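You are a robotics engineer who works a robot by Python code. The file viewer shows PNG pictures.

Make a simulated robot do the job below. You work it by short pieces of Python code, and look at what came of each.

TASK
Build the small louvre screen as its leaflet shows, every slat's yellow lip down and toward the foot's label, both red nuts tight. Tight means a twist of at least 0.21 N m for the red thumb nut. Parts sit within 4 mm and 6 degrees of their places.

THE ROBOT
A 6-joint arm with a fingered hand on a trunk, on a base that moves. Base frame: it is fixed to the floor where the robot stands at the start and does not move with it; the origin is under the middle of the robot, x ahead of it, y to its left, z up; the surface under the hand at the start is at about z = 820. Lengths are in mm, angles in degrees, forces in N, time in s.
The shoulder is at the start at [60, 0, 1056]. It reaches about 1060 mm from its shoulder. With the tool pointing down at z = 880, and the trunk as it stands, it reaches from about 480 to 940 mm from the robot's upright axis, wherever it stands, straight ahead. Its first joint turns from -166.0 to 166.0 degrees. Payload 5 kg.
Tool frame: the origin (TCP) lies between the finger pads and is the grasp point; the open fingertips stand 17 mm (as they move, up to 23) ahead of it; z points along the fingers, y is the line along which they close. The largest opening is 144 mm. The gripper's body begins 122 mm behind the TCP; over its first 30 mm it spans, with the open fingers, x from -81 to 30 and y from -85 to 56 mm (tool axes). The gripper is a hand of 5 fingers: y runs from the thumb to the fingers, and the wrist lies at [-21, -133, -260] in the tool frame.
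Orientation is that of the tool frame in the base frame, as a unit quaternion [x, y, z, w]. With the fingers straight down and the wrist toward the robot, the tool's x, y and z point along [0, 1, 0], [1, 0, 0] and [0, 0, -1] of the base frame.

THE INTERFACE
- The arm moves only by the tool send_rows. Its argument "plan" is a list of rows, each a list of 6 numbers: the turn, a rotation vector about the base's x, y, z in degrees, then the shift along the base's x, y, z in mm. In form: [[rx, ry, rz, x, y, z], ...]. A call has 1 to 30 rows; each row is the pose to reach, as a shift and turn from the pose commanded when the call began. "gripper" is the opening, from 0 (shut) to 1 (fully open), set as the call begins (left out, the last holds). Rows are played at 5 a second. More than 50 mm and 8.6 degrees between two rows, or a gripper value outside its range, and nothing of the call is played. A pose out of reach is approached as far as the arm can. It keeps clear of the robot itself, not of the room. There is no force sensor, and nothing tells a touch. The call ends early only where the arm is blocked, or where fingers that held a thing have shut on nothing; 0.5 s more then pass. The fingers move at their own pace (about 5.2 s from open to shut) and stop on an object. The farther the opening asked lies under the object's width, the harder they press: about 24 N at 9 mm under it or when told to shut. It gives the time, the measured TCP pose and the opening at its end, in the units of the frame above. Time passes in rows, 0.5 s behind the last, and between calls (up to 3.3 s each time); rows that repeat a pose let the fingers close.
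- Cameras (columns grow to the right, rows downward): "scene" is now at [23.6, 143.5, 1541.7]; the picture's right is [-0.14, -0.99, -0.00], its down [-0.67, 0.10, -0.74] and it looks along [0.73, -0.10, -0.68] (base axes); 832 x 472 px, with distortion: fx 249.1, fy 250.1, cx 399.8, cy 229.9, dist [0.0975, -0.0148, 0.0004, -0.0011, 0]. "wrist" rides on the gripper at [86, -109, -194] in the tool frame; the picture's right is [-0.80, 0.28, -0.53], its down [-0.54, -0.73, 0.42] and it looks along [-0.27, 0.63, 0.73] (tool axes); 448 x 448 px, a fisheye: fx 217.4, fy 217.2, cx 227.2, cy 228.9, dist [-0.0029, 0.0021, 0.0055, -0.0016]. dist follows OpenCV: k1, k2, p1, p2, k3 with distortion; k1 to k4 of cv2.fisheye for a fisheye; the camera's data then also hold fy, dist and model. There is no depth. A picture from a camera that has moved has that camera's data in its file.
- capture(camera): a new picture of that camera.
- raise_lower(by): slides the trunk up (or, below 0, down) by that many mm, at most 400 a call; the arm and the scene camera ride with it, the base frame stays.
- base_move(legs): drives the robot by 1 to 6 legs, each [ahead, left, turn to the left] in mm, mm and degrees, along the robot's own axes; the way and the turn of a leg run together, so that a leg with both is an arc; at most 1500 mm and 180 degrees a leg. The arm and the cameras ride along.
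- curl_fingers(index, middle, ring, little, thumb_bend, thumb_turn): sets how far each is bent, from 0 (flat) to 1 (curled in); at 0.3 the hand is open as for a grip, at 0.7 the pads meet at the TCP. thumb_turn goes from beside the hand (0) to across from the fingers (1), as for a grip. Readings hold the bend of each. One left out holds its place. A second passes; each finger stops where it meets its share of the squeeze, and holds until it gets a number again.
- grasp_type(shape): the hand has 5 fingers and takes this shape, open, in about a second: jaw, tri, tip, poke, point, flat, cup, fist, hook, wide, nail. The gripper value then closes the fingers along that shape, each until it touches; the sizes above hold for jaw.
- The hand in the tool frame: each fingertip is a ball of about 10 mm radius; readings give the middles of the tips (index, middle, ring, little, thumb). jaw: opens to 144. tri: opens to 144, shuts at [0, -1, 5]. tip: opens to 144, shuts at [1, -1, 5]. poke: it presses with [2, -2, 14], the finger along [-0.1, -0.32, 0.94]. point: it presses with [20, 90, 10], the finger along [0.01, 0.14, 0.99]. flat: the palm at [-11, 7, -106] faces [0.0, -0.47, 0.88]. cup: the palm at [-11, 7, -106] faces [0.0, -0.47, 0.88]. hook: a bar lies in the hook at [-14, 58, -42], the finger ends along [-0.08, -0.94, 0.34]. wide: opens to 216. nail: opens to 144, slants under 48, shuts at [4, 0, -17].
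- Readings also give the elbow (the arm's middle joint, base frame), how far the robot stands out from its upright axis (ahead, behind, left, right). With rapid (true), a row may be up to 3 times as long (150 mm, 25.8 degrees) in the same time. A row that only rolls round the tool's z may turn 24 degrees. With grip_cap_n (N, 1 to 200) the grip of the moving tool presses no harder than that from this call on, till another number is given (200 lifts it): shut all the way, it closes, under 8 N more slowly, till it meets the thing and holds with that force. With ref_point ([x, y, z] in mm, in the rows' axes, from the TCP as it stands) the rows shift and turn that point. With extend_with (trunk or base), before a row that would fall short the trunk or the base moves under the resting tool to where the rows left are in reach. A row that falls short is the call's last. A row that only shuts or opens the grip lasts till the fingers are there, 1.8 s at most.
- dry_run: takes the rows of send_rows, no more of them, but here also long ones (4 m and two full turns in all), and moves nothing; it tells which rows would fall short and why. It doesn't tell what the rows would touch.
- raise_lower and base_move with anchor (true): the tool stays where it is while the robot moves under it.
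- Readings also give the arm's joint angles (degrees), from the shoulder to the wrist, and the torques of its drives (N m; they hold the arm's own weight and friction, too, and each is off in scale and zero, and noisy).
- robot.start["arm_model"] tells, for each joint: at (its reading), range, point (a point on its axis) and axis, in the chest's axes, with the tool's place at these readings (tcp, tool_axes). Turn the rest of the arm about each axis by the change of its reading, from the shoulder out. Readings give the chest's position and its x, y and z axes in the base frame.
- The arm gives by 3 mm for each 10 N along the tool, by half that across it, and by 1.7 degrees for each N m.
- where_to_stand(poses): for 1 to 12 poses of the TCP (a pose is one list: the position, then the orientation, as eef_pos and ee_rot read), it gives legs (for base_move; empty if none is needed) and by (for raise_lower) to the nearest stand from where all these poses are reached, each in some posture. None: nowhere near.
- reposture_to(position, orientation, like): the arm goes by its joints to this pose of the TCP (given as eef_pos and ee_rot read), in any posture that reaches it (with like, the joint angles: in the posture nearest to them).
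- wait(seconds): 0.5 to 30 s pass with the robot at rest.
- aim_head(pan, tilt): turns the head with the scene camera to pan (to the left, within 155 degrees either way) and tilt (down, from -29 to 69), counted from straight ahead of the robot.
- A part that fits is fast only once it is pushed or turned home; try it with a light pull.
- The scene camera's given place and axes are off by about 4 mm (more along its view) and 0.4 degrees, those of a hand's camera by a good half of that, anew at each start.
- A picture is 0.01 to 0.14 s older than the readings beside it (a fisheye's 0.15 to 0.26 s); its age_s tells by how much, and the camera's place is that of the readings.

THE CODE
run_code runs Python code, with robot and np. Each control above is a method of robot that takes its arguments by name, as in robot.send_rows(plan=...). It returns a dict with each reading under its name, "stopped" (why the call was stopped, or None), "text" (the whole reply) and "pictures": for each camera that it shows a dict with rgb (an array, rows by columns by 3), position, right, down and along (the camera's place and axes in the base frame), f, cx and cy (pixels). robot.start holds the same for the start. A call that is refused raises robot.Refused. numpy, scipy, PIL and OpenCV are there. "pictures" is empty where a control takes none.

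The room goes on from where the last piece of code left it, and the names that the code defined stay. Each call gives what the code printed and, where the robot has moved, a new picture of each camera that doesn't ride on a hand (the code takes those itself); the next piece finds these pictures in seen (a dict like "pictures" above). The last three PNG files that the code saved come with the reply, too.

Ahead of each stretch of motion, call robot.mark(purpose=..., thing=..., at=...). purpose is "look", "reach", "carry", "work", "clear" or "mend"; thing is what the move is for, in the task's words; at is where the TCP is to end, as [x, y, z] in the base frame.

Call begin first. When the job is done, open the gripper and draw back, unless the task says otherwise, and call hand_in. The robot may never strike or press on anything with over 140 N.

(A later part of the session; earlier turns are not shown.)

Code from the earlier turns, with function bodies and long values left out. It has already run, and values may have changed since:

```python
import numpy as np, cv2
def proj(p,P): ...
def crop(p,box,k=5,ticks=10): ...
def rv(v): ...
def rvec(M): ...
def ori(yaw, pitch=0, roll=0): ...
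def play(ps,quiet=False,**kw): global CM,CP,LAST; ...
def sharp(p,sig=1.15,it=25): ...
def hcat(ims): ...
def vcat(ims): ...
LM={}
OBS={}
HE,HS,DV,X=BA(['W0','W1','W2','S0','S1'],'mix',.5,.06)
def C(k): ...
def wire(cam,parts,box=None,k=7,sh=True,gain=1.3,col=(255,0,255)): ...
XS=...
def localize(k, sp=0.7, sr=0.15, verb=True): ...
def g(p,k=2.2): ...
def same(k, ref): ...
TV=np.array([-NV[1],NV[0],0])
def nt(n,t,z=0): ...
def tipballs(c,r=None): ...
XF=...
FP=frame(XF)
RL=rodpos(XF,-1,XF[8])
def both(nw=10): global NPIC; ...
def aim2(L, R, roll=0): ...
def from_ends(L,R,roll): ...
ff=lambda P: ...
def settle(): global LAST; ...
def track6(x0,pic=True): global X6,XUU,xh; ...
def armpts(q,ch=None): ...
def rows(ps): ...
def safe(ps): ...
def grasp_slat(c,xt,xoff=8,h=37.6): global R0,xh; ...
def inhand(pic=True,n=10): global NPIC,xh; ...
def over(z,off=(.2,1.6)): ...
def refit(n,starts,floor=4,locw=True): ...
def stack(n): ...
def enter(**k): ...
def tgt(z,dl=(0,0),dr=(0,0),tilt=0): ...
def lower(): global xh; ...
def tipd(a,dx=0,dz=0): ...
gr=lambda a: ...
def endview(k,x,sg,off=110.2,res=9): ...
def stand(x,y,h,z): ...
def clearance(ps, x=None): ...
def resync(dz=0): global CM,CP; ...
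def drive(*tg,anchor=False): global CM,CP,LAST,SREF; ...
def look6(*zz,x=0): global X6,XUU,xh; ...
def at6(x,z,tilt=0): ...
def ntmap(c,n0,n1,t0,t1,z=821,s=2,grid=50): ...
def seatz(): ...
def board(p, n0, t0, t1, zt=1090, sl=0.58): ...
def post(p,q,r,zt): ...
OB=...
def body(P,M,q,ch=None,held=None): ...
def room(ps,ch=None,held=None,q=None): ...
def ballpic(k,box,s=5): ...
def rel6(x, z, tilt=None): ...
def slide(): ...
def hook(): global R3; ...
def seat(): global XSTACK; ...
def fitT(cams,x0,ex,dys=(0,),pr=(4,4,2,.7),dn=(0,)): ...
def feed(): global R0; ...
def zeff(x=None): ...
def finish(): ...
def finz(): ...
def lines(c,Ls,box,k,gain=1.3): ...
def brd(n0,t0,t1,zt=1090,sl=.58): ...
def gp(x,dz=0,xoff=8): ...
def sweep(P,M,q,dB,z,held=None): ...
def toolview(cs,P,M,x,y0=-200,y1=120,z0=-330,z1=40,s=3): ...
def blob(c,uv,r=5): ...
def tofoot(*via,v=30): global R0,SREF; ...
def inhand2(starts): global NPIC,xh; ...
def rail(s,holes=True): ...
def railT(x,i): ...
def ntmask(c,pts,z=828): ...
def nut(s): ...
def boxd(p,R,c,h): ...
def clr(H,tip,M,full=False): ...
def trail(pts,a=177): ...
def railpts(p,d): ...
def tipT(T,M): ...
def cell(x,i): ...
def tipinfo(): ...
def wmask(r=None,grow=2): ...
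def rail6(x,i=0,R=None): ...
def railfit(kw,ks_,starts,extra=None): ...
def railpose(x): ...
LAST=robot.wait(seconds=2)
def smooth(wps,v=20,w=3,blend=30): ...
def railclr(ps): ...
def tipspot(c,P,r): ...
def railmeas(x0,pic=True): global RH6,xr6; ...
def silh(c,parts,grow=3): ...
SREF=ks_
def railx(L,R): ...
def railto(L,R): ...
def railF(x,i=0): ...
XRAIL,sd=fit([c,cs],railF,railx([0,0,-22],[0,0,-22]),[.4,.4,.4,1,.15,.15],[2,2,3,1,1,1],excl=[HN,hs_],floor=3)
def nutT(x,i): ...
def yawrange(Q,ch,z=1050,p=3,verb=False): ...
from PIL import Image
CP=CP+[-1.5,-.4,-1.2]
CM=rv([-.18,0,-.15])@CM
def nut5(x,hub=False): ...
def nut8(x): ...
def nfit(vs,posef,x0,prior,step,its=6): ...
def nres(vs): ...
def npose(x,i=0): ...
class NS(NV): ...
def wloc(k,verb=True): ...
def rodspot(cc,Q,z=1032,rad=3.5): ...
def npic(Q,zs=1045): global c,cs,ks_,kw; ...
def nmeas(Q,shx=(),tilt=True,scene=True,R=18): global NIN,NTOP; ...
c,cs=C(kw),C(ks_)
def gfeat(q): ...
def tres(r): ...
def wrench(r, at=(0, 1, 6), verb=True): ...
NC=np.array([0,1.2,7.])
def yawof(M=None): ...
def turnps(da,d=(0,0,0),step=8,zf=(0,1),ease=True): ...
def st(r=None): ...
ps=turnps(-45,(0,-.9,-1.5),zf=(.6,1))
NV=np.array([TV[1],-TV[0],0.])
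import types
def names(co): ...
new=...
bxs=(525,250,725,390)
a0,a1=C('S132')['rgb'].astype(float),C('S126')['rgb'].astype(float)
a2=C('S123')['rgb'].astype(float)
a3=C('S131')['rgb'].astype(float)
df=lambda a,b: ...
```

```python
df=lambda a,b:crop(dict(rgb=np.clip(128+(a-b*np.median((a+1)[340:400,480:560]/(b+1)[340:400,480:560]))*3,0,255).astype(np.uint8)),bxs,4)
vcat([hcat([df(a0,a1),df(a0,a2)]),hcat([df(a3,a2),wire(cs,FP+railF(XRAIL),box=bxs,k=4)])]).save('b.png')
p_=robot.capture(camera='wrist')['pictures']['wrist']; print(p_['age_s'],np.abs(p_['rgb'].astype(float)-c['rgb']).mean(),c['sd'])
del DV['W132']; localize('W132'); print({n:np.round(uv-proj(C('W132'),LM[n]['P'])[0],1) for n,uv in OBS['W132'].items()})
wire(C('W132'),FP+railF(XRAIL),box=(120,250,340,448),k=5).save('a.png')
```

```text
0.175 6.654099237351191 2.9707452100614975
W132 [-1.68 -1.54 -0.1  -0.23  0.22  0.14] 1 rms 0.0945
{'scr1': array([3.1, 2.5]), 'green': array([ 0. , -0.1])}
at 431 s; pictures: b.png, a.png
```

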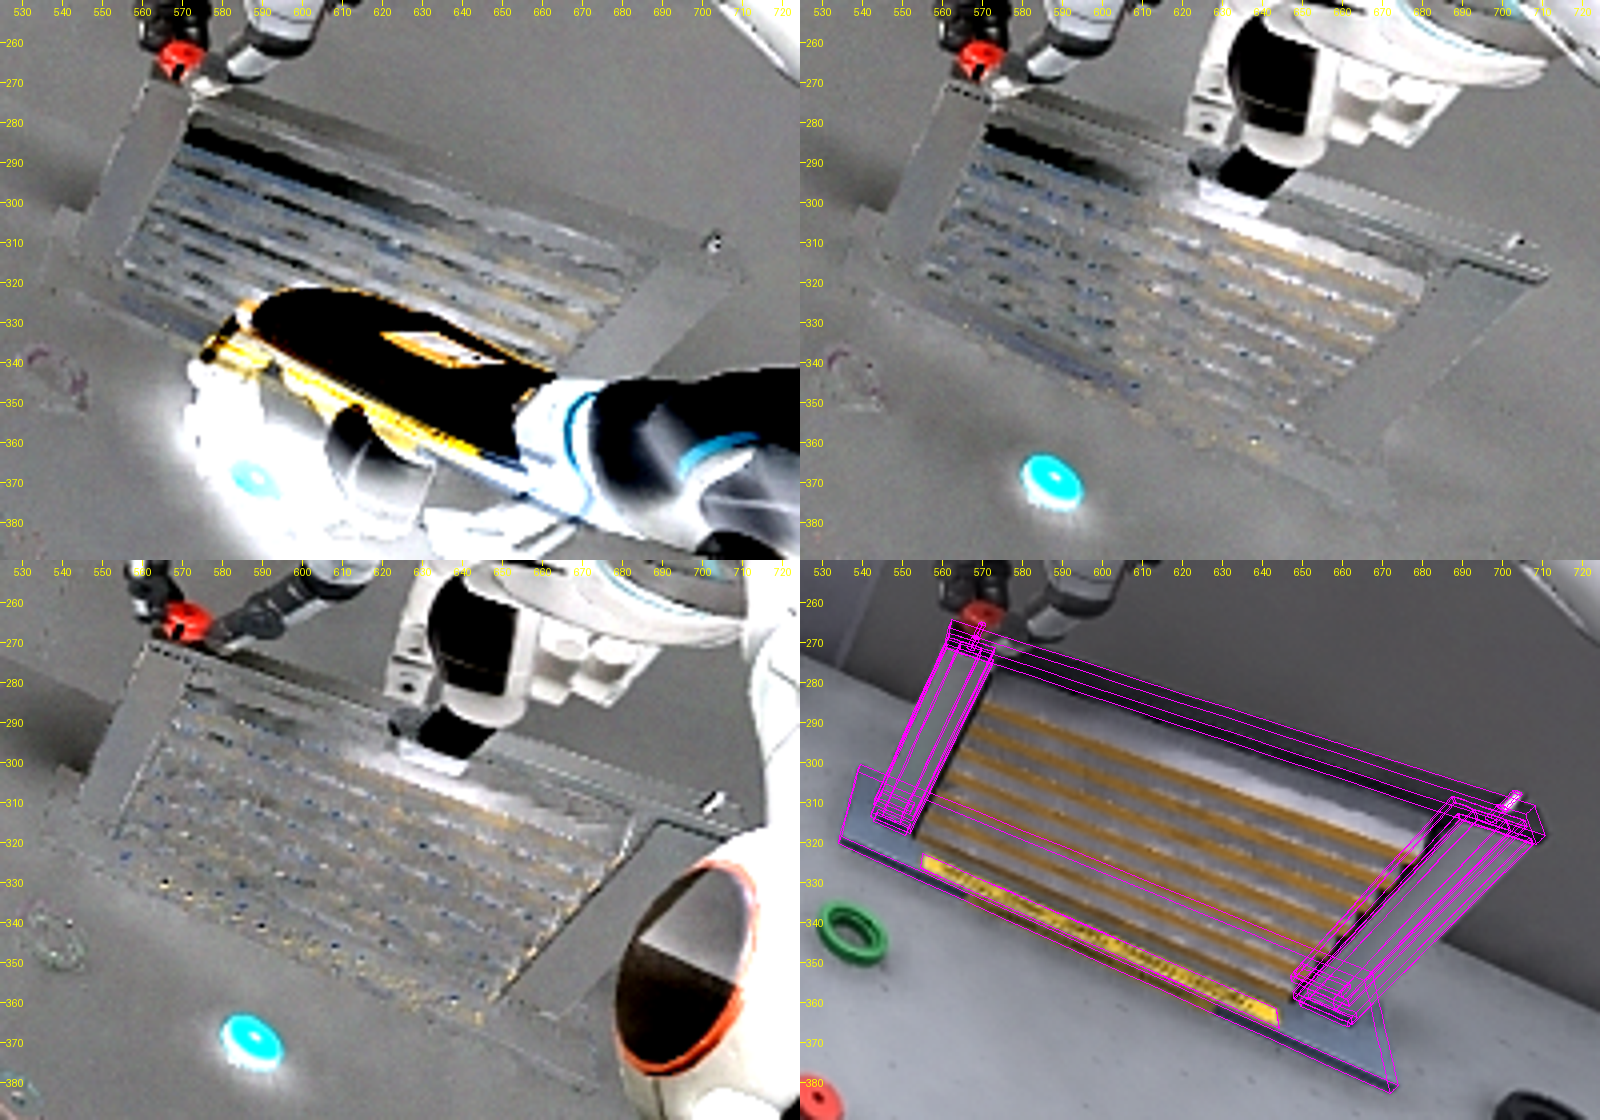

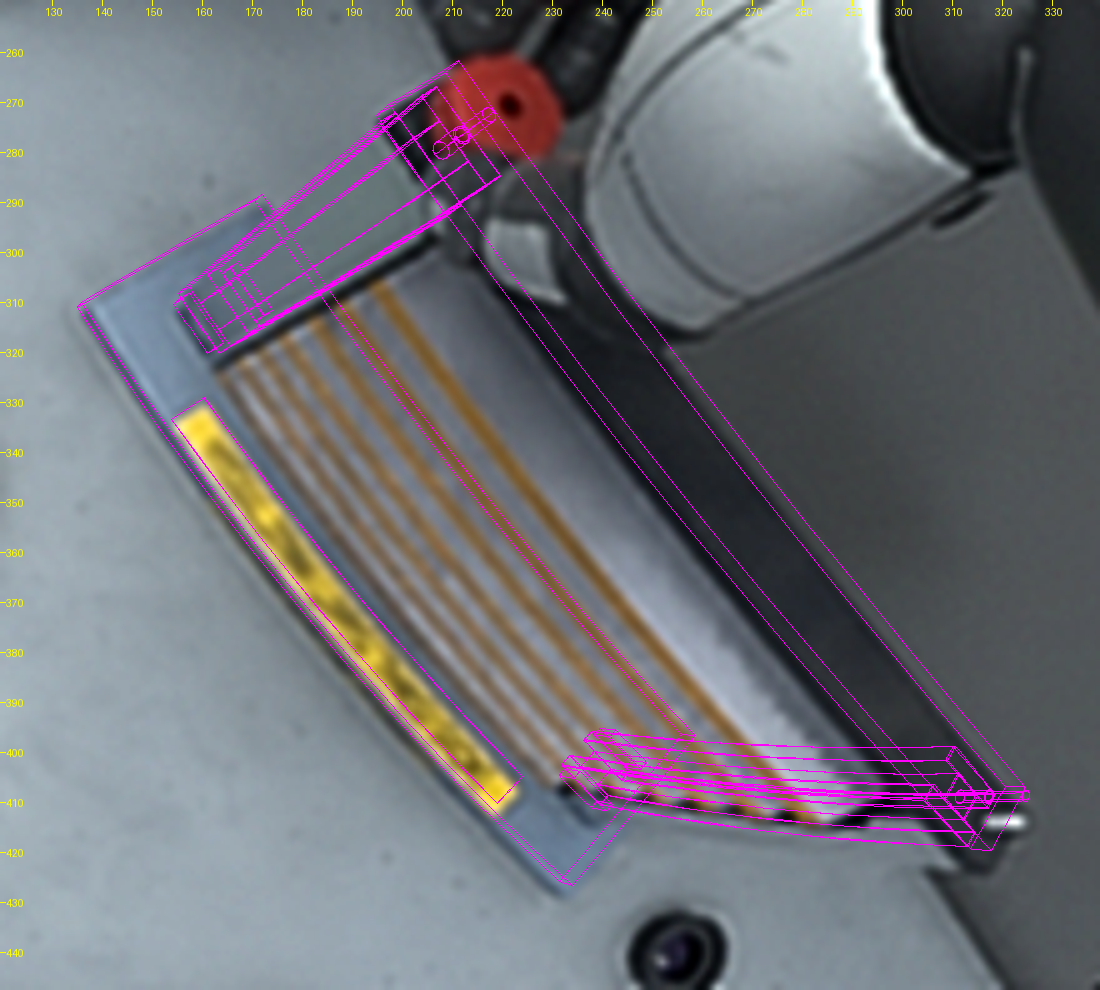

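```python
ps=turnps(-55,(-.4,-1.2,0)); safe(ps); room(ps)
robot.mark(purpose='work',thing='red nut',at=[float(v) for v in ps[-1][0]])
r=play(ps); st()
```

```text
plan n 8 err 0.0 smin 51 dq 19 margin 56 end [ -9.  17.   0.  87. -50.  52.  46.]
{'foc': (117, 0, 5), 'wall': (94, 0, 10), 'upL': (7, 7, 1), 'scr': (14, 7, 2)}
t 432.7 stop None pos [ 797.1  -60.5 1050.5] dP [ 0.07 -0.28  2.57] dR [ 0.32 -0.17  0.09] w 16.4 q [-9.2, 16.7, 0.0, 87.3, -49.8, 52.0, 45.6] tq [-2.01, -26.57, -0.54, -13.88, -0.27, -1.21, 0.32] chest [41.6, -95.8, 1027.5]
yaw -30.2 axis [ 798.87  -60.99 1041.12]
F [-0.5 -3.1  4.4] twist 0.08 +- 0.07 res [-2.09  3.3   2.02  0.94  0.28  0.11]
at 433 s; pictures: scene
```

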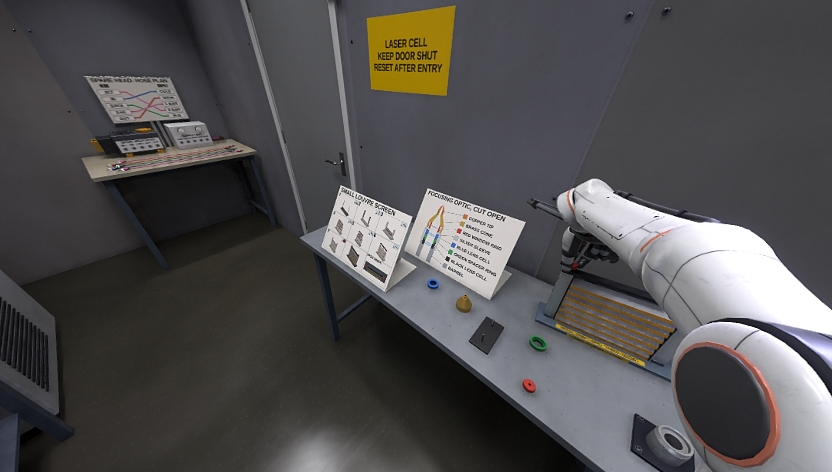

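```python
ps=turnps(-55,(-.2,-1.5,0)); safe(ps); room(ps)
robot.mark(purpose='work',thing='red nut',at=[float(v) for v in ps[-1][0]])
r=play(ps); st()
kw,ks_=both(); same(ks_,SREF); c,cs=C(kw),C(ks_)
u=proj(cs,np.r_[RL[:2],1050])[0].astype(int); bx=tuple(int(v) for v in(u[0]-18,u[1]-18,u[0]+18,u[1]+18))
hcat([crop(g(sharp(c),1.8),(185,245,245,305),10),crop(g(cs,1.6),bx,16)]).save('b.png')
Image.fromarray(c['rgb']).resize((896,896),Image.LANCZOS).save('a.png'); print(r['fingertips'])
```

```text
plan n 8 err 0.0 smin 40 dq 11 margin 46 end [-16.  43.   0.  48. -82. 117.  61.]
{'foc': (126, 7, 14), 'wall': (98, 0, 5), 'upL': (7, 0, 1), 'scr': (14, 4, 2)}
t 434.6 stop None pos [ 797.6  -60.  1050.1] dP [-0.65  0.54  2.17] dR [-0.14 -0.24  0.12] w 17.2 q [-16.4, 42.6, 0.0, 48.4, -82.8, 117.6, 61.0] tq [0.21, -33.32, -0.01, -12.12, -1.89, -1.2, 0.38] chest [41.7, -96.8, 1026.9]
yaw -85.2 axis [ 798.67  -62.49 1041.12]
F [-3.3  0.4  4.7] twist 0.09 +- 0.07 res [ 0.13  3.72  1.52  0.38 -0.2   0.17]
[[13.8, 17.4, 6.4], [-12.1, 16.4, 5.7], [-35.1, -6.2, -93.1], [-52.7, -7.3, -99.9], [0.8, -22.6, 3.4]]
at 435 s; pictures: scene, b.png, a.png
```

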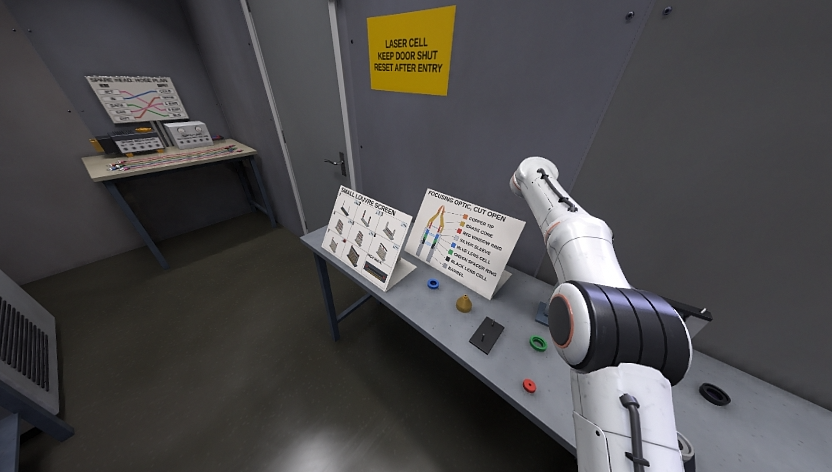

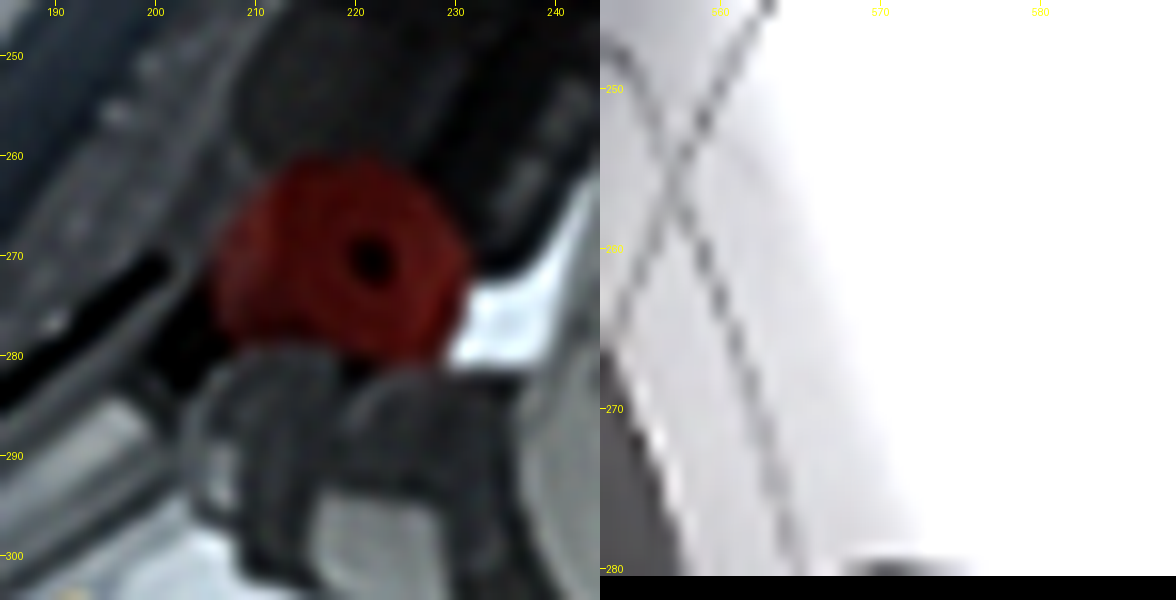

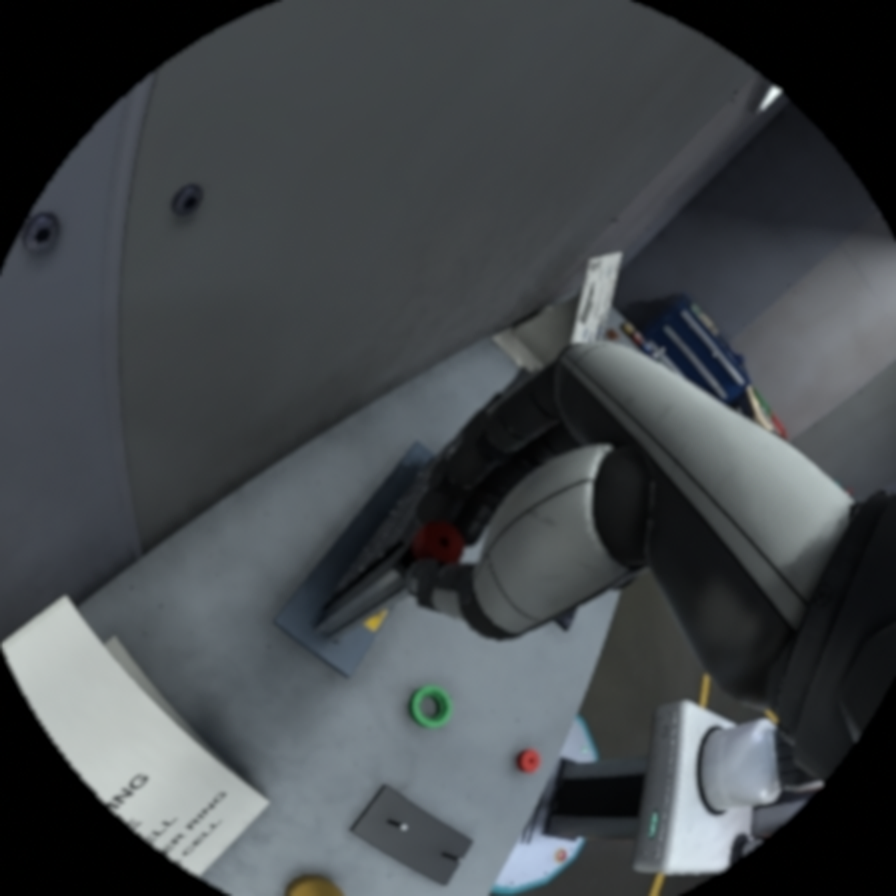

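```python
AXL=np.array([[-85,797.85,-62.4],[-30,798.75,-61.8],[25,799.1,-60.45],[70,799.5,-59.4]])
def npose_(tab,yaw,z,pitch=3):
    M=ori(yaw,pitch); return np.r_[np.interp(yaw,tab[:,0],tab[:,1]),np.interp(yaw,tab[:,0],tab[:,2]),z]-M@NC,M
def sweep(tab,y1,z1,pitch=3,step=8.3):
    y0=yawof(); z0=(CP+CM@NC)[2]; Pa,Ma=npose_(tab,y0,z0,pitch); dR=rvec(Ma.T@CM); dA=(CP+CM@NC)-(Pa+Ma@NC)
    n=int(np.ceil(abs(y1-y0)/step+1)); wt=np.ones(n); wt[0]=wt[-1]=.5; out=[]
    for f in np.cumsum(wt)/wt.sum():
        P,M=npose_(tab,y0+f*(y1-y0),z0+f*(z1-z0),pitch); k=max(0,1-f*2); M2=M@rv(dR*k); out.append((P+M@NC+dA*k-M2@NC,M2))
    return out
ps=[(CP,CM)]*3+sweep(AXL,75,1042.3); safe(ps); room(ps)
robot.mark(purpose='work',thing='red nut',at=[float(v) for v in ps[-1][0]])
t_=LAST['time_s']; r=play(ps,gripper=0.25); st(); print(r['time_s']-t_,len(ps)*.2+.5)
settle(); npic(RL,1050); nmeas(RL); print(tipballs(c))
```

```text
plan n 24 err 0.0 smin 40 dq 16 margin 40 end [  10.   46.    0.   42.    6.  107. -118.]
{'foc': (108, 21, 6), 'wall': (78, 20, 10), 'upL': (6, 21, 2), 'scr': (14, 0, 2)}
t 440.6 stop None pos [ 800.3  -60.3 1049. ] dP [ 1.2   0.61 -0.23] dR [ 0.45 -0.13  0.17] w 37.3 q [9.7, 45.5, 0.0, 42.2, 6.3, 106.9, -118.6] tq [0.43, -37.54, 0.07, -13.68, 2.52, 1.38, 0.22] chest [42.2, -96.8, 1027.0]
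yaw 75.0 axis [ 799.5  -59.4 1042.3]
F [0.4 0.1 0.4] twist -0.0 +- 0.08 res [ 0.35  0.83  0.24 -0.05  0.06  0.  ]
6.0 5.300000000000001
W134 d [-0.82 -1.06  1.36  0.4  -0.1  -0.04] -> [-0.8  -2.37  2.36  0.25 -0.12 -0.18]
TP [ 798.51  -62.57 1051.65] [ 0.67 -0.03 -0.09]
wrist off [ 0.93 -0.33] z 1050.5 tilt [-2.45  1.69] [0.99 0.86] e 1.7 NIN [-1.02  0.9   1.19]
scene off [-0.36 -0.76] tilt [ 0.19 -0.58] [2.06 1.76] e 1.9
both [   0.61   -0.65 1050.33] [array([[-0.34,  0.25]]), array([[-0.08, -0.16]])] in hand [-0.8   0.5   1.35]
[[ 794.16  -32.2  1047.97]
 [ 817.08  -38.22 1048.62]
 [ 829.45  -85.72 1129.4 ]
 [ 844.09  -92.93 1137.98]
 [ 791.54  -91.44 1045.74]]
at 441 s; pictures: scene, b.png, a.png
```

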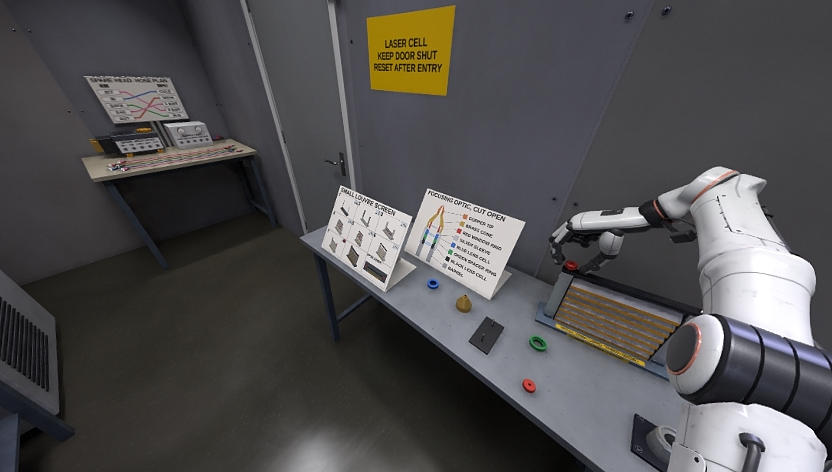

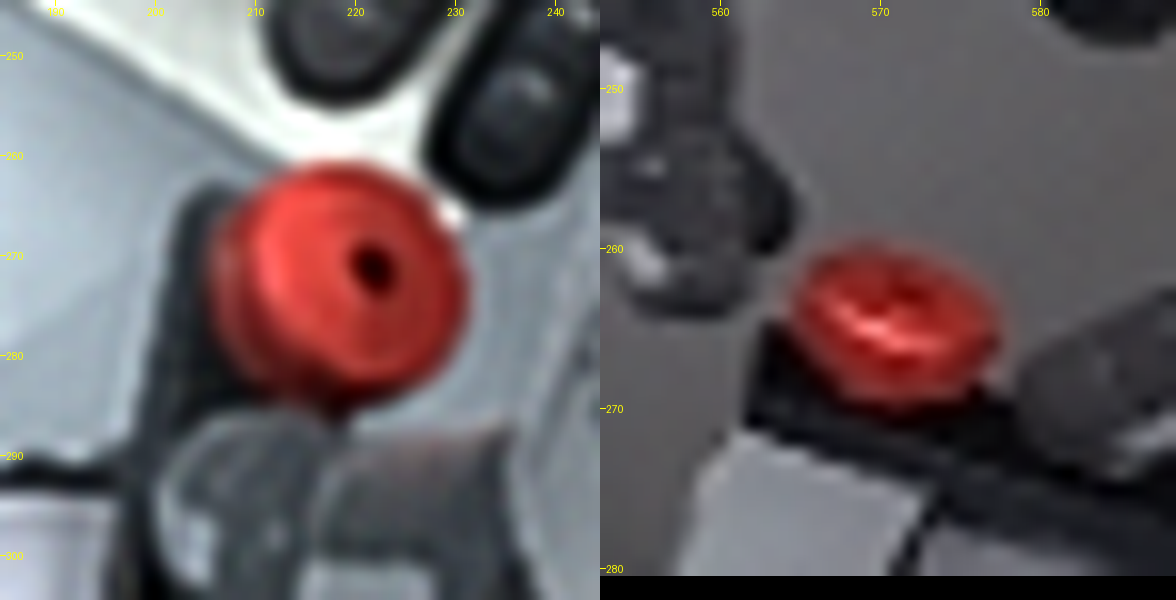

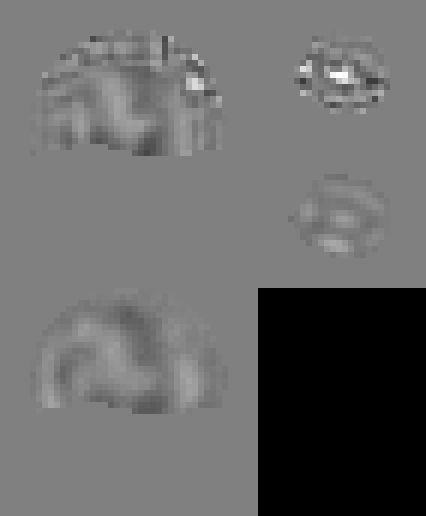

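```python
def nz(k,Q,z=1049):
    cc=C(k); P=np.r_[Q[:2],z]; v=NS(cc,P-[0,0,6],None,R=19,grid=3); v.shx=[]; x2,sd,e=nfit([v],npose,np.r_[P,0,0],[0,2,4,0,0],[.05]*5,6); print(k,'top z',x2[2].round(2),'+-',sd[2].round(2),'dy',(x2[1]-Q[1]).round(2)); return x2[2]
nz(ks_,RL)
AXL[3,1:]=[800.1,-59.6]
def stroke(tab,y1,z,dz=-.3,cap=12,step=8):
    global CP,CM
    p0=npose_(tab,yawof(),z); keep=(CP,CM); CP,CM=p0; ps=sweep(tab,y1,z+dz,step=step); CP,CM=keep
    ps=[p0]*5+ps; safe(ps)
    robot.mark(purpose='work',thing='red nut',at=[float(v) for v in ps[-1][0]])
    r=play(ps,gripper=0.05,grip_cap_n=cap); st(); print(r['fingertips']); return r
r=stroke(AXL,-85,1040.9)
```

```text
S134 top z 1050.22 +- 0.28 dy -0.73
plan n 26 err 0.0 smin 35 dq 16 margin 40 end [-15.  45.   0.  44. -81. 121.  56.]
t 446.8 stop None pos [ 797.5  -59.3 1046.7] dP [-0.21  1.54 -0.83] dR [-0.21 -0.09  0.62] w 18.5 q [-15.2, 44.0, 0.0, 44.9, -80.7, 119.8, 56.3] tq [1.22, -37.07, 0.08, -13.95, -2.6, -1.31, 0.33] chest [43.4, -95.9, 1027.7]
yaw -85.0 axis [ 797.85  -62.4  1040.6 ]
F [-1.2  1.6  0. ] twist 0.05 +- 0.07 res [ 1.14  0.39 -0.32 -0.48 -0.29  0.11]
[[12.2, 20.3, 5.3], [-12.9, 18.3, 5.0], [-35.1, -6.5, -93.2], [-52.4, -7.6, -99.5], [0.7, -20.6, 3.9]]
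at 447 s; pictures: scene
```

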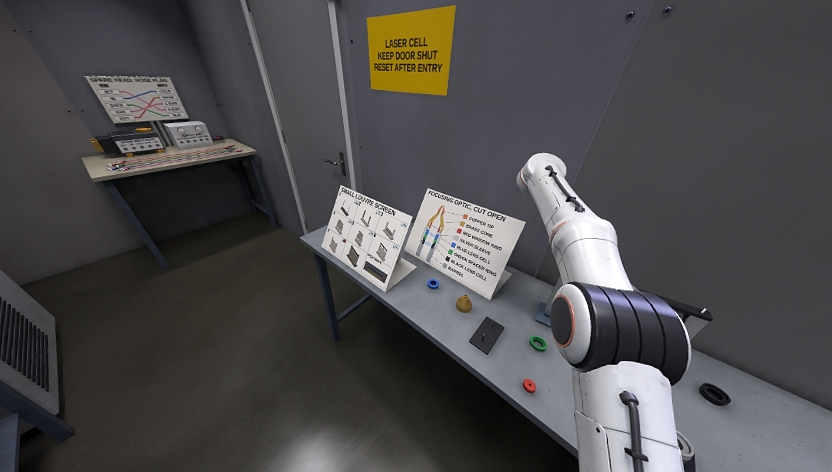

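```python
def back(tab,y1,z,Q):
    global kw,ks_,c,cs
    ps=[(CP,CM)]*1+sweep(tab,y1,z); safe(ps)
    robot.mark(purpose='work',thing='red nut',at=[float(v) for v in ps[-1][0]])
    t_=LAST['time_s']; r=play(ps,gripper=0.24); st(); print('extra',round(r['time_s']-t_-len(ps)*.2-.5,2))
    kw,ks_=both(4); print('scene loc',DV[ks_]-DV[SREF],C(ks_)['position']-C(SREF)['position']); same(ks_,SREF); c,cs=C(kw),C(ks_); z=nz(ks_,Q)
    u=proj(cs,np.r_[Q[:2],1045])[0].astype(int); bx=tuple(int(v) for v in(u[0]-18,u[1]-18,u[0]+18,u[1]+18))
    hcat([crop(g(sharp(c),1.8),(185,245,245,305),10),crop(g(cs,1.6),bx,16)]).save('b.png'); return z
back(AXL,75,1040.6,RL)
```

```text
plan n 22 err 0.0 smin 36 dq 17 margin 41 end [  10.   45.    0.   43.    6.  107. -118.]
t 452.6 stop None pos [ 799.8  -60.5 1048.2] dP [0.1  0.61 0.67] dR [ 0.47 -0.01  0.06] w 34.7 q [9.8, 45.6, 0.0, 42.2, 6.2, 106.9, -118.5] tq [-0.07, -36.07, -0.02, -12.98, 2.29, 1.25, 0.16] chest [43.6, -97.7, 1026.9]
yaw 75.0 axis [ 800.1  -59.6 1040.6]
F [ 0.2 -0.4  2.6] twist -0.05 +- 0.08 res [-0.15  2.32  0.94 -0.27 -0.07 -0.06]
extra 0.9
scene loc [-0.17  0.34 -0.61 -0.09  0.01  0.06] [ 0.43  1.64 -0.71]
S135 top z 1049.7 +- 0.28 dy -0.75
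at 453 s; pictures: scene, b.png
```

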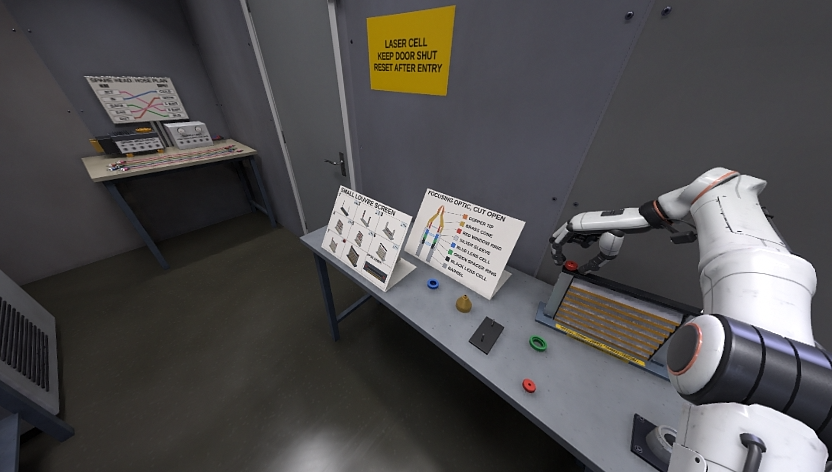

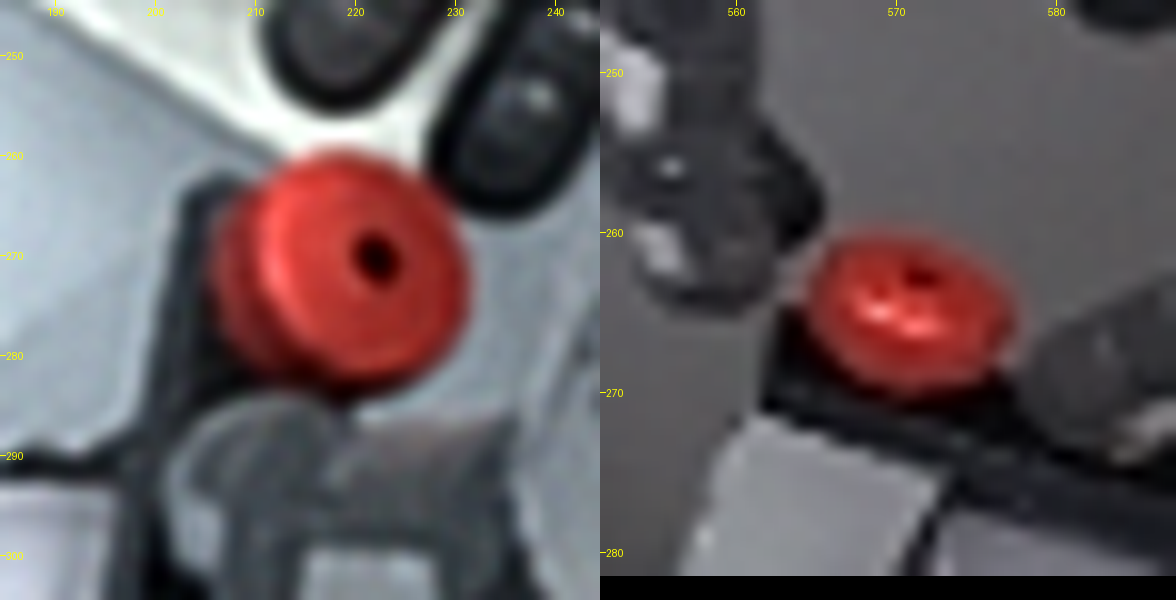

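```python
npose_.__defaults__=(2,); sweep.__defaults__=(2,8.3)
def stroke(tab,y1,z=None,dz=-.5,cap=12,step=8.3):
    global CP,CM
    p0=(CP,CM) if z is None else npose_(tab,yawof(),z); keep=(CP,CM); CP,CM=p0; ps=sweep(tab,y1,(CP+CM@NC)[2]+dz,step=step); CP,CM=keep
    ps=[p0]*(1 if z is None else 4)+ps; safe(ps)
    robot.mark(purpose='work',thing='red nut',at=[float(v) for v in ps[-1][0]])
    t_=LAST['time_s']; r=play(ps,gripper=0.05,grip_cap_n=cap); W=st(); print(r['fingertips'],'extra',round(r['time_s']-t_-len(ps)*.2-.5,2)); return W
ZL=[1050.22,1049.7]
for i in range(2):
    W=stroke(AXL,-85,1041.5 if i==0 else None)
    if W[3]>.14 or np.abs(W[:3]).max()>7: break
    ZL.append(back(AXL,75,1041.5,RL))
print(ZL)
```

```text
plan n 25 err 0.0 smin 35 dq 16 margin 40 end [-15.  44.   0.  44. -80. 120.  56.]
t 457.9 stop None pos [ 796.   -59.4 1047.1] dP [-1.72  1.56 -0.85] dR [ 0.06 -0.13  0.39] w 22.2 q [-14.7, 44.0, 0.0, 44.6, -79.3, 119.7, 56.0] tq [1.4, -37.76, 0.35, -14.39, -2.97, -1.79, 0.44] chest [42.8, -96.4, 1026.3]
yaw -85.0 axis [ 797.85  -62.4  1041.  ]
F [-3.   2.1 -1. ] twist 0.03 +- 0.07 res [ 1.32 -0.28 -0.75 -0.91 -0.79  0.23]
[[12.2, 21.6, 5.3], [-12.4, 17.4, 4.1], [-36.0, -7.4, -93.2], [-52.8, -6.9, -100.1], [0.9, -20.8, 3.6]] extra -0.2
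plan n 22 err 0.0 smin 35 dq 16 margin 39 end [   9.   46.    0.   41.    5.  107. -118.]
t 463.7 stop None pos [ 800.4  -61.7 1048.7] dP [ 0.67 -0.71  0.25] dR [-0.02  0.15  0.17] w 34.7 q [9.2, 46.1, 0.0, 40.9, 4.5, 107.5, -117.8] tq [0.57, -38.66, -0.08, -13.95, 2.44, 1.26, 0.26] chest [42.7, -97.0, 1027.6]
yaw 75.0 axis [ 800.1  -59.6 1041.5]
F [ 0.2  0.5 -0.3] twist 0.06 +- 0.08 res [ 0.49 -0.12 -0.04 -0.06 -0.01  0.04]
extra 0.9
scene loc [-0.21  0.34 -0.57 -0.09  0.01  0.06] [ 0.59  1.64 -0.78]
S136 top z 1049.57 +- 0.26 dy -0.74
plan n 22 err 0.0 smin 35 dq 16 margin 39 end [-15.  44.   0.  44. -80. 120.  56.]
t 468.9 stop None pos [ 797.6  -58.1 1048. ] dP [-0.12  2.86  0.05] dR [-0.05 -0.37  0.28] w 21.5 q [-14.8, 43.7, 0.0, 45.1, -79.3, 119.3, 56.6] tq [-0.14, -38.44, -0.09, -15.0, -2.57, -1.6, 0.41] chest [41.6, -96.8, 1026.6]
yaw -85.0 axis [ 797.85  -62.4  1041.  ]
F [-2.6 -0.1 -2.2] twist 0.03 +- 0.07 res [-0.22 -1.04 -1.36 -0.5  -0.6   0.2 ]
[[11.6, 19.7, 5.4], [-12.7, 17.9, 4.1], [-36.0, -6.2, -92.6], [-51.6, -7.7, -100.0], [0.0, -20.5, 4.2]] extra 0.3
plan n 22 err 0.0 smin 35 dq 16 margin 39 end [   9.   46.    0.   41.    4.  108. -118.]
t 474.6 stop None pos [ 800.5  -61.8 1048.1] dP [ 0.77 -0.81 -0.35] dR [-0.02  0.14  0.3 ] w 35.3 q [9.3, 46.5, 0.0, 40.1, 4.2, 108.1, -118.0] tq [-0.29, -37.33, -0.22, -12.94, 2.38, 1.25, 0.18] chest [42.2, -97.3, 1028.3]
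yaw 75.0 axis [ 800.1  -59.6 1041.5]
F [ 0.1 -0.6  1.9] twist -0.04 +- 0.08 res [-0.37  1.3   0.95 -0.12 -0.02 -0.04]
extra 0.8
scene loc [-0.18  0.34 -0.59 -0.09  0.01  0.06] [ 0.62  1.64 -0.79]
S137 top z 1048.82 +- 0.26 dy -0.7
[1050.22, 1049.7, np.float64(1049.5747945998398), np.float64(1048.8245753094839)]
at 475 s; pictures: scene, b.png
```

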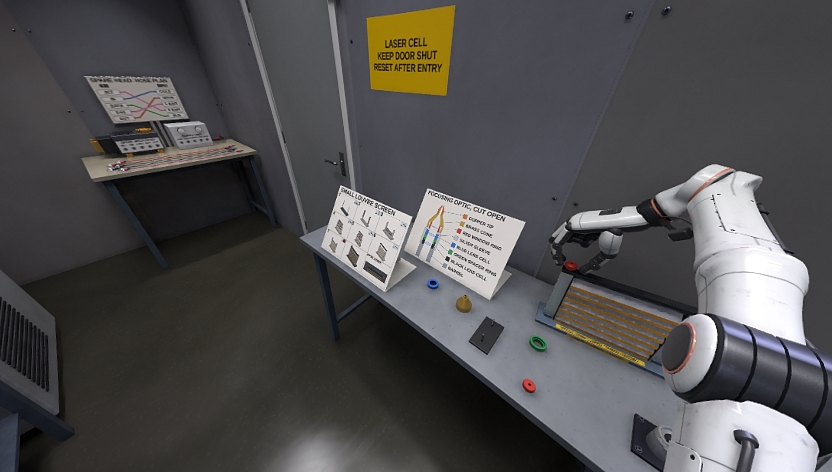

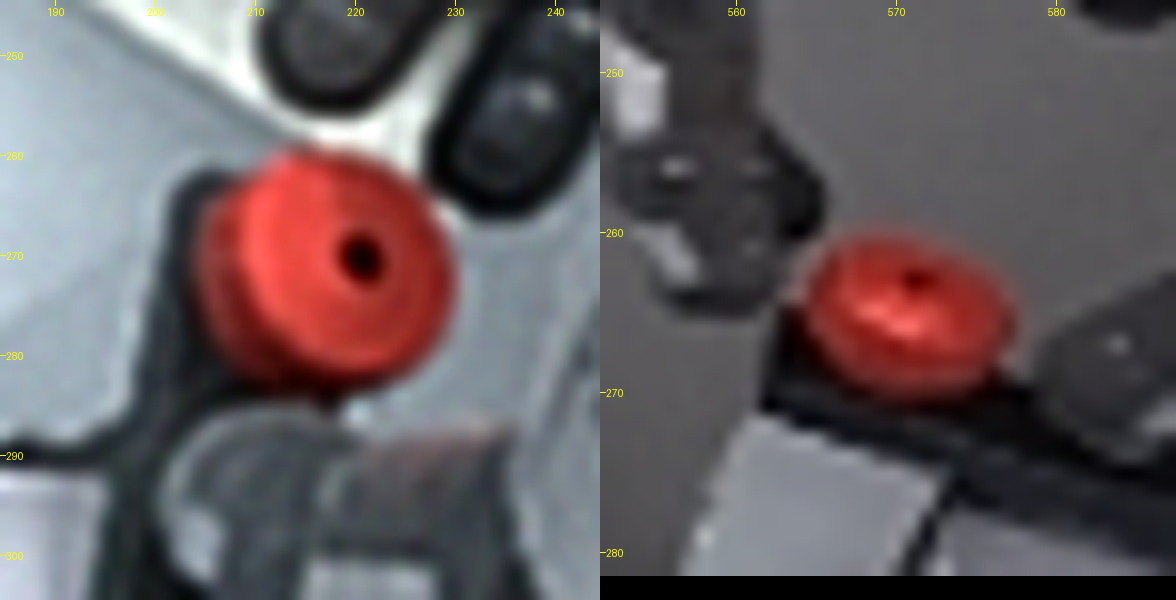

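```python
npose_.__defaults__=(0,); sweep.__defaults__=(0,8.3)
AXL[0,1:]=[797.4,-62.1]
for i in range(3):
    W=stroke(AXL,-85,1040.9 if i==0 else None,dz=-.8)
    if W[3]>.14 or np.abs(W[:3]).max()>7: break
    ZL.append(back(AXL,75,1040.9,RL))
print(np.array(ZL))
```

```text
plan n 25 err 0.0 smin 35 dq 15 margin 38 end [-14.  44.   0.  44. -77. 120.  56.]
t 480.0 stop None pos [ 797.5  -59.5 1046.7] dP [ 0.2  1.4 -0.4] dR [-0.1  -0.35  0.04] w 22.3 q [-14.0, 43.8, 0.0, 44.3, -77.5, 119.4, 55.9] tq [0.7, -36.95, -0.17, -14.06, -2.35, -1.59, 0.36] chest [42.7, -95.6, 1025.9]
yaw -85.0 axis [ 797.4  -62.1 1040.1]
F [-2.8  0.9  0.4] twist -0.01 +- 0.07 res [ 0.62  0.5  -0.41 -0.37 -0.6   0.15]
[[11.9, 20.6, 4.4], [-13.4, 17.9, 4.2], [-36.6, -5.8, -92.7], [-51.5, -7.9, -100.2], [0.0, -21.5, 4.6]] extra -0.1
plan n 22 err 0.0 smin 35 dq 15 margin 37 end [   9.   47.    0.   39.    2.  108. -117.]
t 485.8 stop None pos [ 800.7  -61.2 1048.7] dP [ 0.91 -0.44  0.8 ] dR [0.01 0.11 0.18] w 36.6 q [8.5, 46.9, 0.0, 38.9, 1.9, 108.7, -117.1] tq [0.64, -38.22, -0.08, -13.6, 2.47, 1.15, 0.22] chest [41.9, -96.5, 1028.2]
yaw 75.0 axis [ 800.1  -59.6 1040.9]
F [-0.3  0.1  0.1] twist 0.04 +- 0.08 res [ 0.56  0.53  0.28  0.06 -0.06  0.01]
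extra 0.9
scene loc [-0.19  0.32 -0.59 -0.09  0.01  0.06] [ 0.51  1.72 -0.79]
S138 top z 1048.99 +- 0.28 dy -0.66
plan n 22 err 0.0 smin 35 dq 15 margin 37 end [-14.  44.   0.  44. -77. 120.  55.]
t 491.2 stop None pos [ 797.3  -59.7 1047.5] dP [0.  1.2 0.4] dR [-0.22 -0.24  0.27] w 20.9 q [-14.0, 43.3, 0.0, 45.2, -77.2, 118.7, 56.4] tq [-0.32, -37.77, 0.64, -14.27, -2.18, -1.37, 0.32] chest [43.7, -95.8, 1027.0]
yaw -85.0 axis [ 797.4  -62.1 1040.1]
F [-1.9 -0.4 -0.9] twist -0.0 +- 0.07 res [-0.4  -0.45 -0.6  -0.19 -0.39  0.11]
[[11.2, 18.8, 4.8], [-12.8, 15.9, 4.9], [-36.0, -6.9, -93.4], [-51.4, -8.0, -99.5], [-0.4, -22.3, 5.0]] extra 0.5
plan n 22 err 0.0 smin 36 dq 15 margin 38 end [   9.   46.    0.   40.    2.  108. -117.]
t 497.2 stop None pos [ 801.1  -60.8 1046.2] dP [ 1.31 -0.04 -1.7 ] dR [-0.08  0.24  0.18] w 36.1 q [8.4, 47.0, 0.0, 38.9, 1.9, 108.7, -117.1] tq [0.03, -38.61, 0.17, -13.58, 2.5, 1.19, 0.27] chest [41.8, -96.5, 1027.8]
yaw 75.0 axis [ 800.1  -59.6 1040.9]
F [-0.3 -0.4  0.3] twist 0.08 +- 0.08 res [-0.05  0.16  0.3   0.09 -0.02  0.06]
extra 1.1
scene loc [-0.23  0.32 -0.56 -0.09  0.01  0.05] [ 0.57  1.72 -0.76]
S139 top z 1048.81 +- 0.25 dy -0.72
plan n 22 err 0.0 smin 35 dq 15 margin 37 end [-14.  44.   0.  44. -78. 120.  55.]
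t 502.6 stop None pos [ 798.6  -59.1 1047.1] dP [ 1.3  1.8 -0. ] dR [ 0.01 -0.34  0.27] w 20.7 q [-13.9, 43.3, 0.0, 45.0, -76.9, 118.6, 56.3] tq [1.07, -36.52, -0.27, -14.67, -2.49, -1.48, 0.32] chest [41.6, -96.4, 1027.3]
yaw -85.0 axis [ 797.4  -62.1 1040.1]
F [-2.1  1.4 -0.1] twist -0.02 +- 0.07 res [ 0.99  0.82 -0.99 -0.51 -0.49  0.11]
[[11.9, 19.7, 5.5], [-13.0, 17.4, 3.1], [-35.7, -6.4, -93.2], [-51.9, -7.9, -99.6], [-0.8, -22.1, 4.3]] extra 0.5
plan n 22 err 0.0 smin 35 dq 15 margin 37 end [   9.   47.    0.   39.    2.  108. -117.]
t 508.4 stop None pos [ 799.7  -61.2 1048.7] dP [-0.09 -0.44  0.8 ] dR [0.24 0.08 0.3 ] w 35.0 q [8.6, 46.9, 0.0, 38.9, 2.1, 108.8, -117.2] tq [-0.18, -37.42, -0.33, -13.51, 2.5, 1.33, 0.19] chest [41.5, -97.0, 1027.5]
yaw 75.0 axis [ 800.1  -59.6 1040.9]
F [ 0.2 -0.7  1. ] twist -0.04 +- 0.08 res [-0.26  1.32  0.37  0.08  0.11 -0.02]
extra 0.9
scene loc [-0.19  0.35 -0.59 -0.09  0.01  0.06] [ 0.51  1.75 -0.79]
S140 top z 1047.77 +- 0.28 dy -0.85
[1050.22 1049.7  1049.57 1048.82 1048.99 1048.81 1047.77]
at 508 s; pictures: scene, b.png
```

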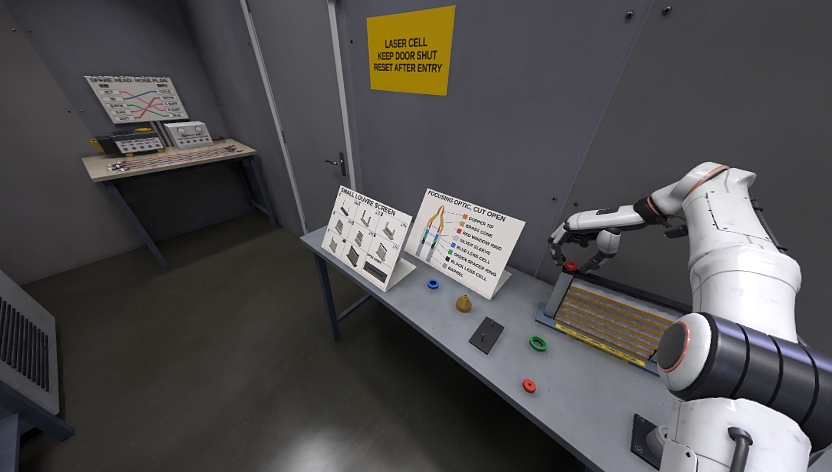

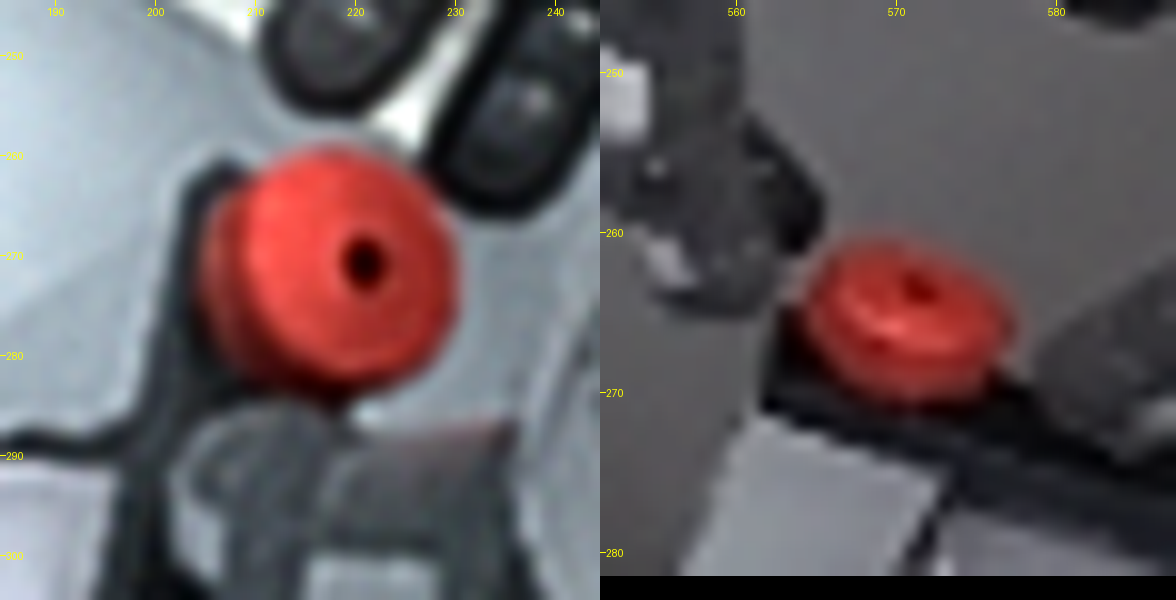

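```python
AXL[0,1:]=[797.0,-62.0]
for i in range(3):
    W=stroke(AXL,-85,None,dz=-.8)
    if W[3]>.11 or np.abs(W[:3]).max()>6: break
    ZL.append(back(AXL,75,1040.9,RL))
print(np.array(ZL))
```

```text
plan n 22 err 0.0 smin 35 dq 15 margin 37 end [-14.  44.   0.  44. -78. 120.  55.]
t 513.8 stop None pos [ 797.1  -58.4 1047.8] dP [0.2 2.4 0.7] dR [ 0.01 -0.34  0.04] w 18.8 q [-14.0, 43.4, 0.0, 45.0, -77.1, 118.8, 56.4] tq [0.7, -36.09, 0.31, -13.56, -2.25, -1.49, 0.39] chest [42.4, -96.8, 1026.4]
yaw -85.0 axis [ 797.   -62.  1040.1]
F [-2.9  1.   1.4] twist 0.03 +- 0.07 res [ 0.62  1.26  0.11 -0.27 -0.51  0.18]
[[12.3, 20.0, 4.5], [-13.6, 18.0, 5.5], [-35.7, -5.7, -92.8], [-51.9, -7.0, -99.7], [-1.2, -19.6, 4.2]] extra 0.5
plan n 22 err 0.0 smin 35 dq 15 margin 37 end [   9.   47.    0.   39.    2.  108. -117.]
t 519.6 stop None pos [ 800.2  -59.5 1048.1] dP [0.41 1.26 0.2 ] dR [0.13 0.1  0.41] w 34.6 q [8.5, 46.9, 0.0, 39.0, 2.1, 108.6, -117.2] tq [-0.2, -38.04, 0.23, -13.56, 2.41, 1.19, 0.28] chest [42.4, -97.0, 1027.0]
yaw 75.0 axis [ 800.1  -59.6 1040.9]
F [-0.1 -0.5  1. ] twist 0.09 +- 0.08 res [-0.28  0.71  0.32 -0.01 -0.02  0.07]
extra 0.9
scene loc [-0.12  0.35 -0.64 -0.09  0.02  0.05] [ 0.58  1.75 -0.74]
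S141 top z 1047.18 +- 0.28 dy -0.63
plan n 22 err 0.0 smin 35 dq 15 margin 38 end [-14.  44.   0.  44. -78. 120.  55.]
t 525.0 stop None pos [ 797.8  -58.  1047.6] dP [0.9 2.8 0.5] dR [-0.44 -0.36 -0.19] w 19.5 q [-14.1, 43.7, 0.0, 44.5, -77.8, 119.6, 56.0] tq [1.2, -37.24, -0.29, -14.12, -2.45, -1.56, 0.31] chest [42.0, -96.5, 1027.0]
yaw -85.0 axis [ 797.   -62.  1040.1]
F [-2.2  1.4  0.1] twist -0.04 +- 0.07 res [ 1.12  0.17 -0.48 -0.46 -0.57  0.1 ]
[[12.5, 20.3, 5.8], [-11.5, 18.2, 4.6], [-36.7, -6.5, -93.1], [-52.5, -7.6, -100.5], [1.5, -20.4, 3.7]] extra 0.5
plan n 22 err 0.0 smin 35 dq 15 margin 37 end [   9.   47.    0.   39.    2.  108. -117.]
t 530.7 stop None pos [ 799.4  -58.9 1046.7] dP [-0.39  1.86 -1.2 ] dR [0.24 0.08 0.3 ] w 36.2 q [8.5, 46.7, 0.0, 39.3, 2.1, 108.6, -117.3] tq [0.24, -37.45, 0.01, -13.96, 2.28, 1.33, 0.24] chest [41.7, -95.6, 1027.2]
yaw 75.0 axis [ 800.1  -59.6 1040.9]
F [0.6 0.1 0.7] twist 0.01 +- 0.08 res [ 0.16  1.24 -0.08 -0.14  0.11  0.03]
extra 0.8
scene loc [-0.19  0.34 -0.6  -0.09  0.01  0.06] [ 0.61  1.64 -0.8 ]
S142 top z 1046.81 +- 0.33 dy -0.58
plan n 22 err 0.0 smin 35 dq 15 margin 37 end [-14.  44.   0.  44. -78. 120.  55.]
t 536.3 stop None pos [ 797.   -60.2 1047.2] dP [0.1 0.6 0.1] dR [-0.21 -0.35  0.39] w 19.7 q [-14.0, 43.5, 0.0, 44.8, -77.3, 118.8, 56.0] tq [0.87, -35.13, 0.08, -12.4, -1.88, -0.47, 0.26] chest [42.9, -96.2, 1026.6]
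yaw -85.0 axis [ 797.   -62.  1040.1]
F [1.3 1.1 2.6] twist 0.18 +- 0.07 res [0.79 2.26 1.27 0.11 0.52 0.05]
[[11.9, 17.8, 4.8], [-12.9, 17.0, 5.6], [-36.4, -6.6, -93.0], [-51.5, -7.5, -100.3], [1.1, -21.9, 4.2]] extra 0.7
[1050.22 1049.7  1049.57 1048.82 1048.99 1048.81 1047.77 1047.18 1046.81]
at 536 s; pictures: scene, b.png
```

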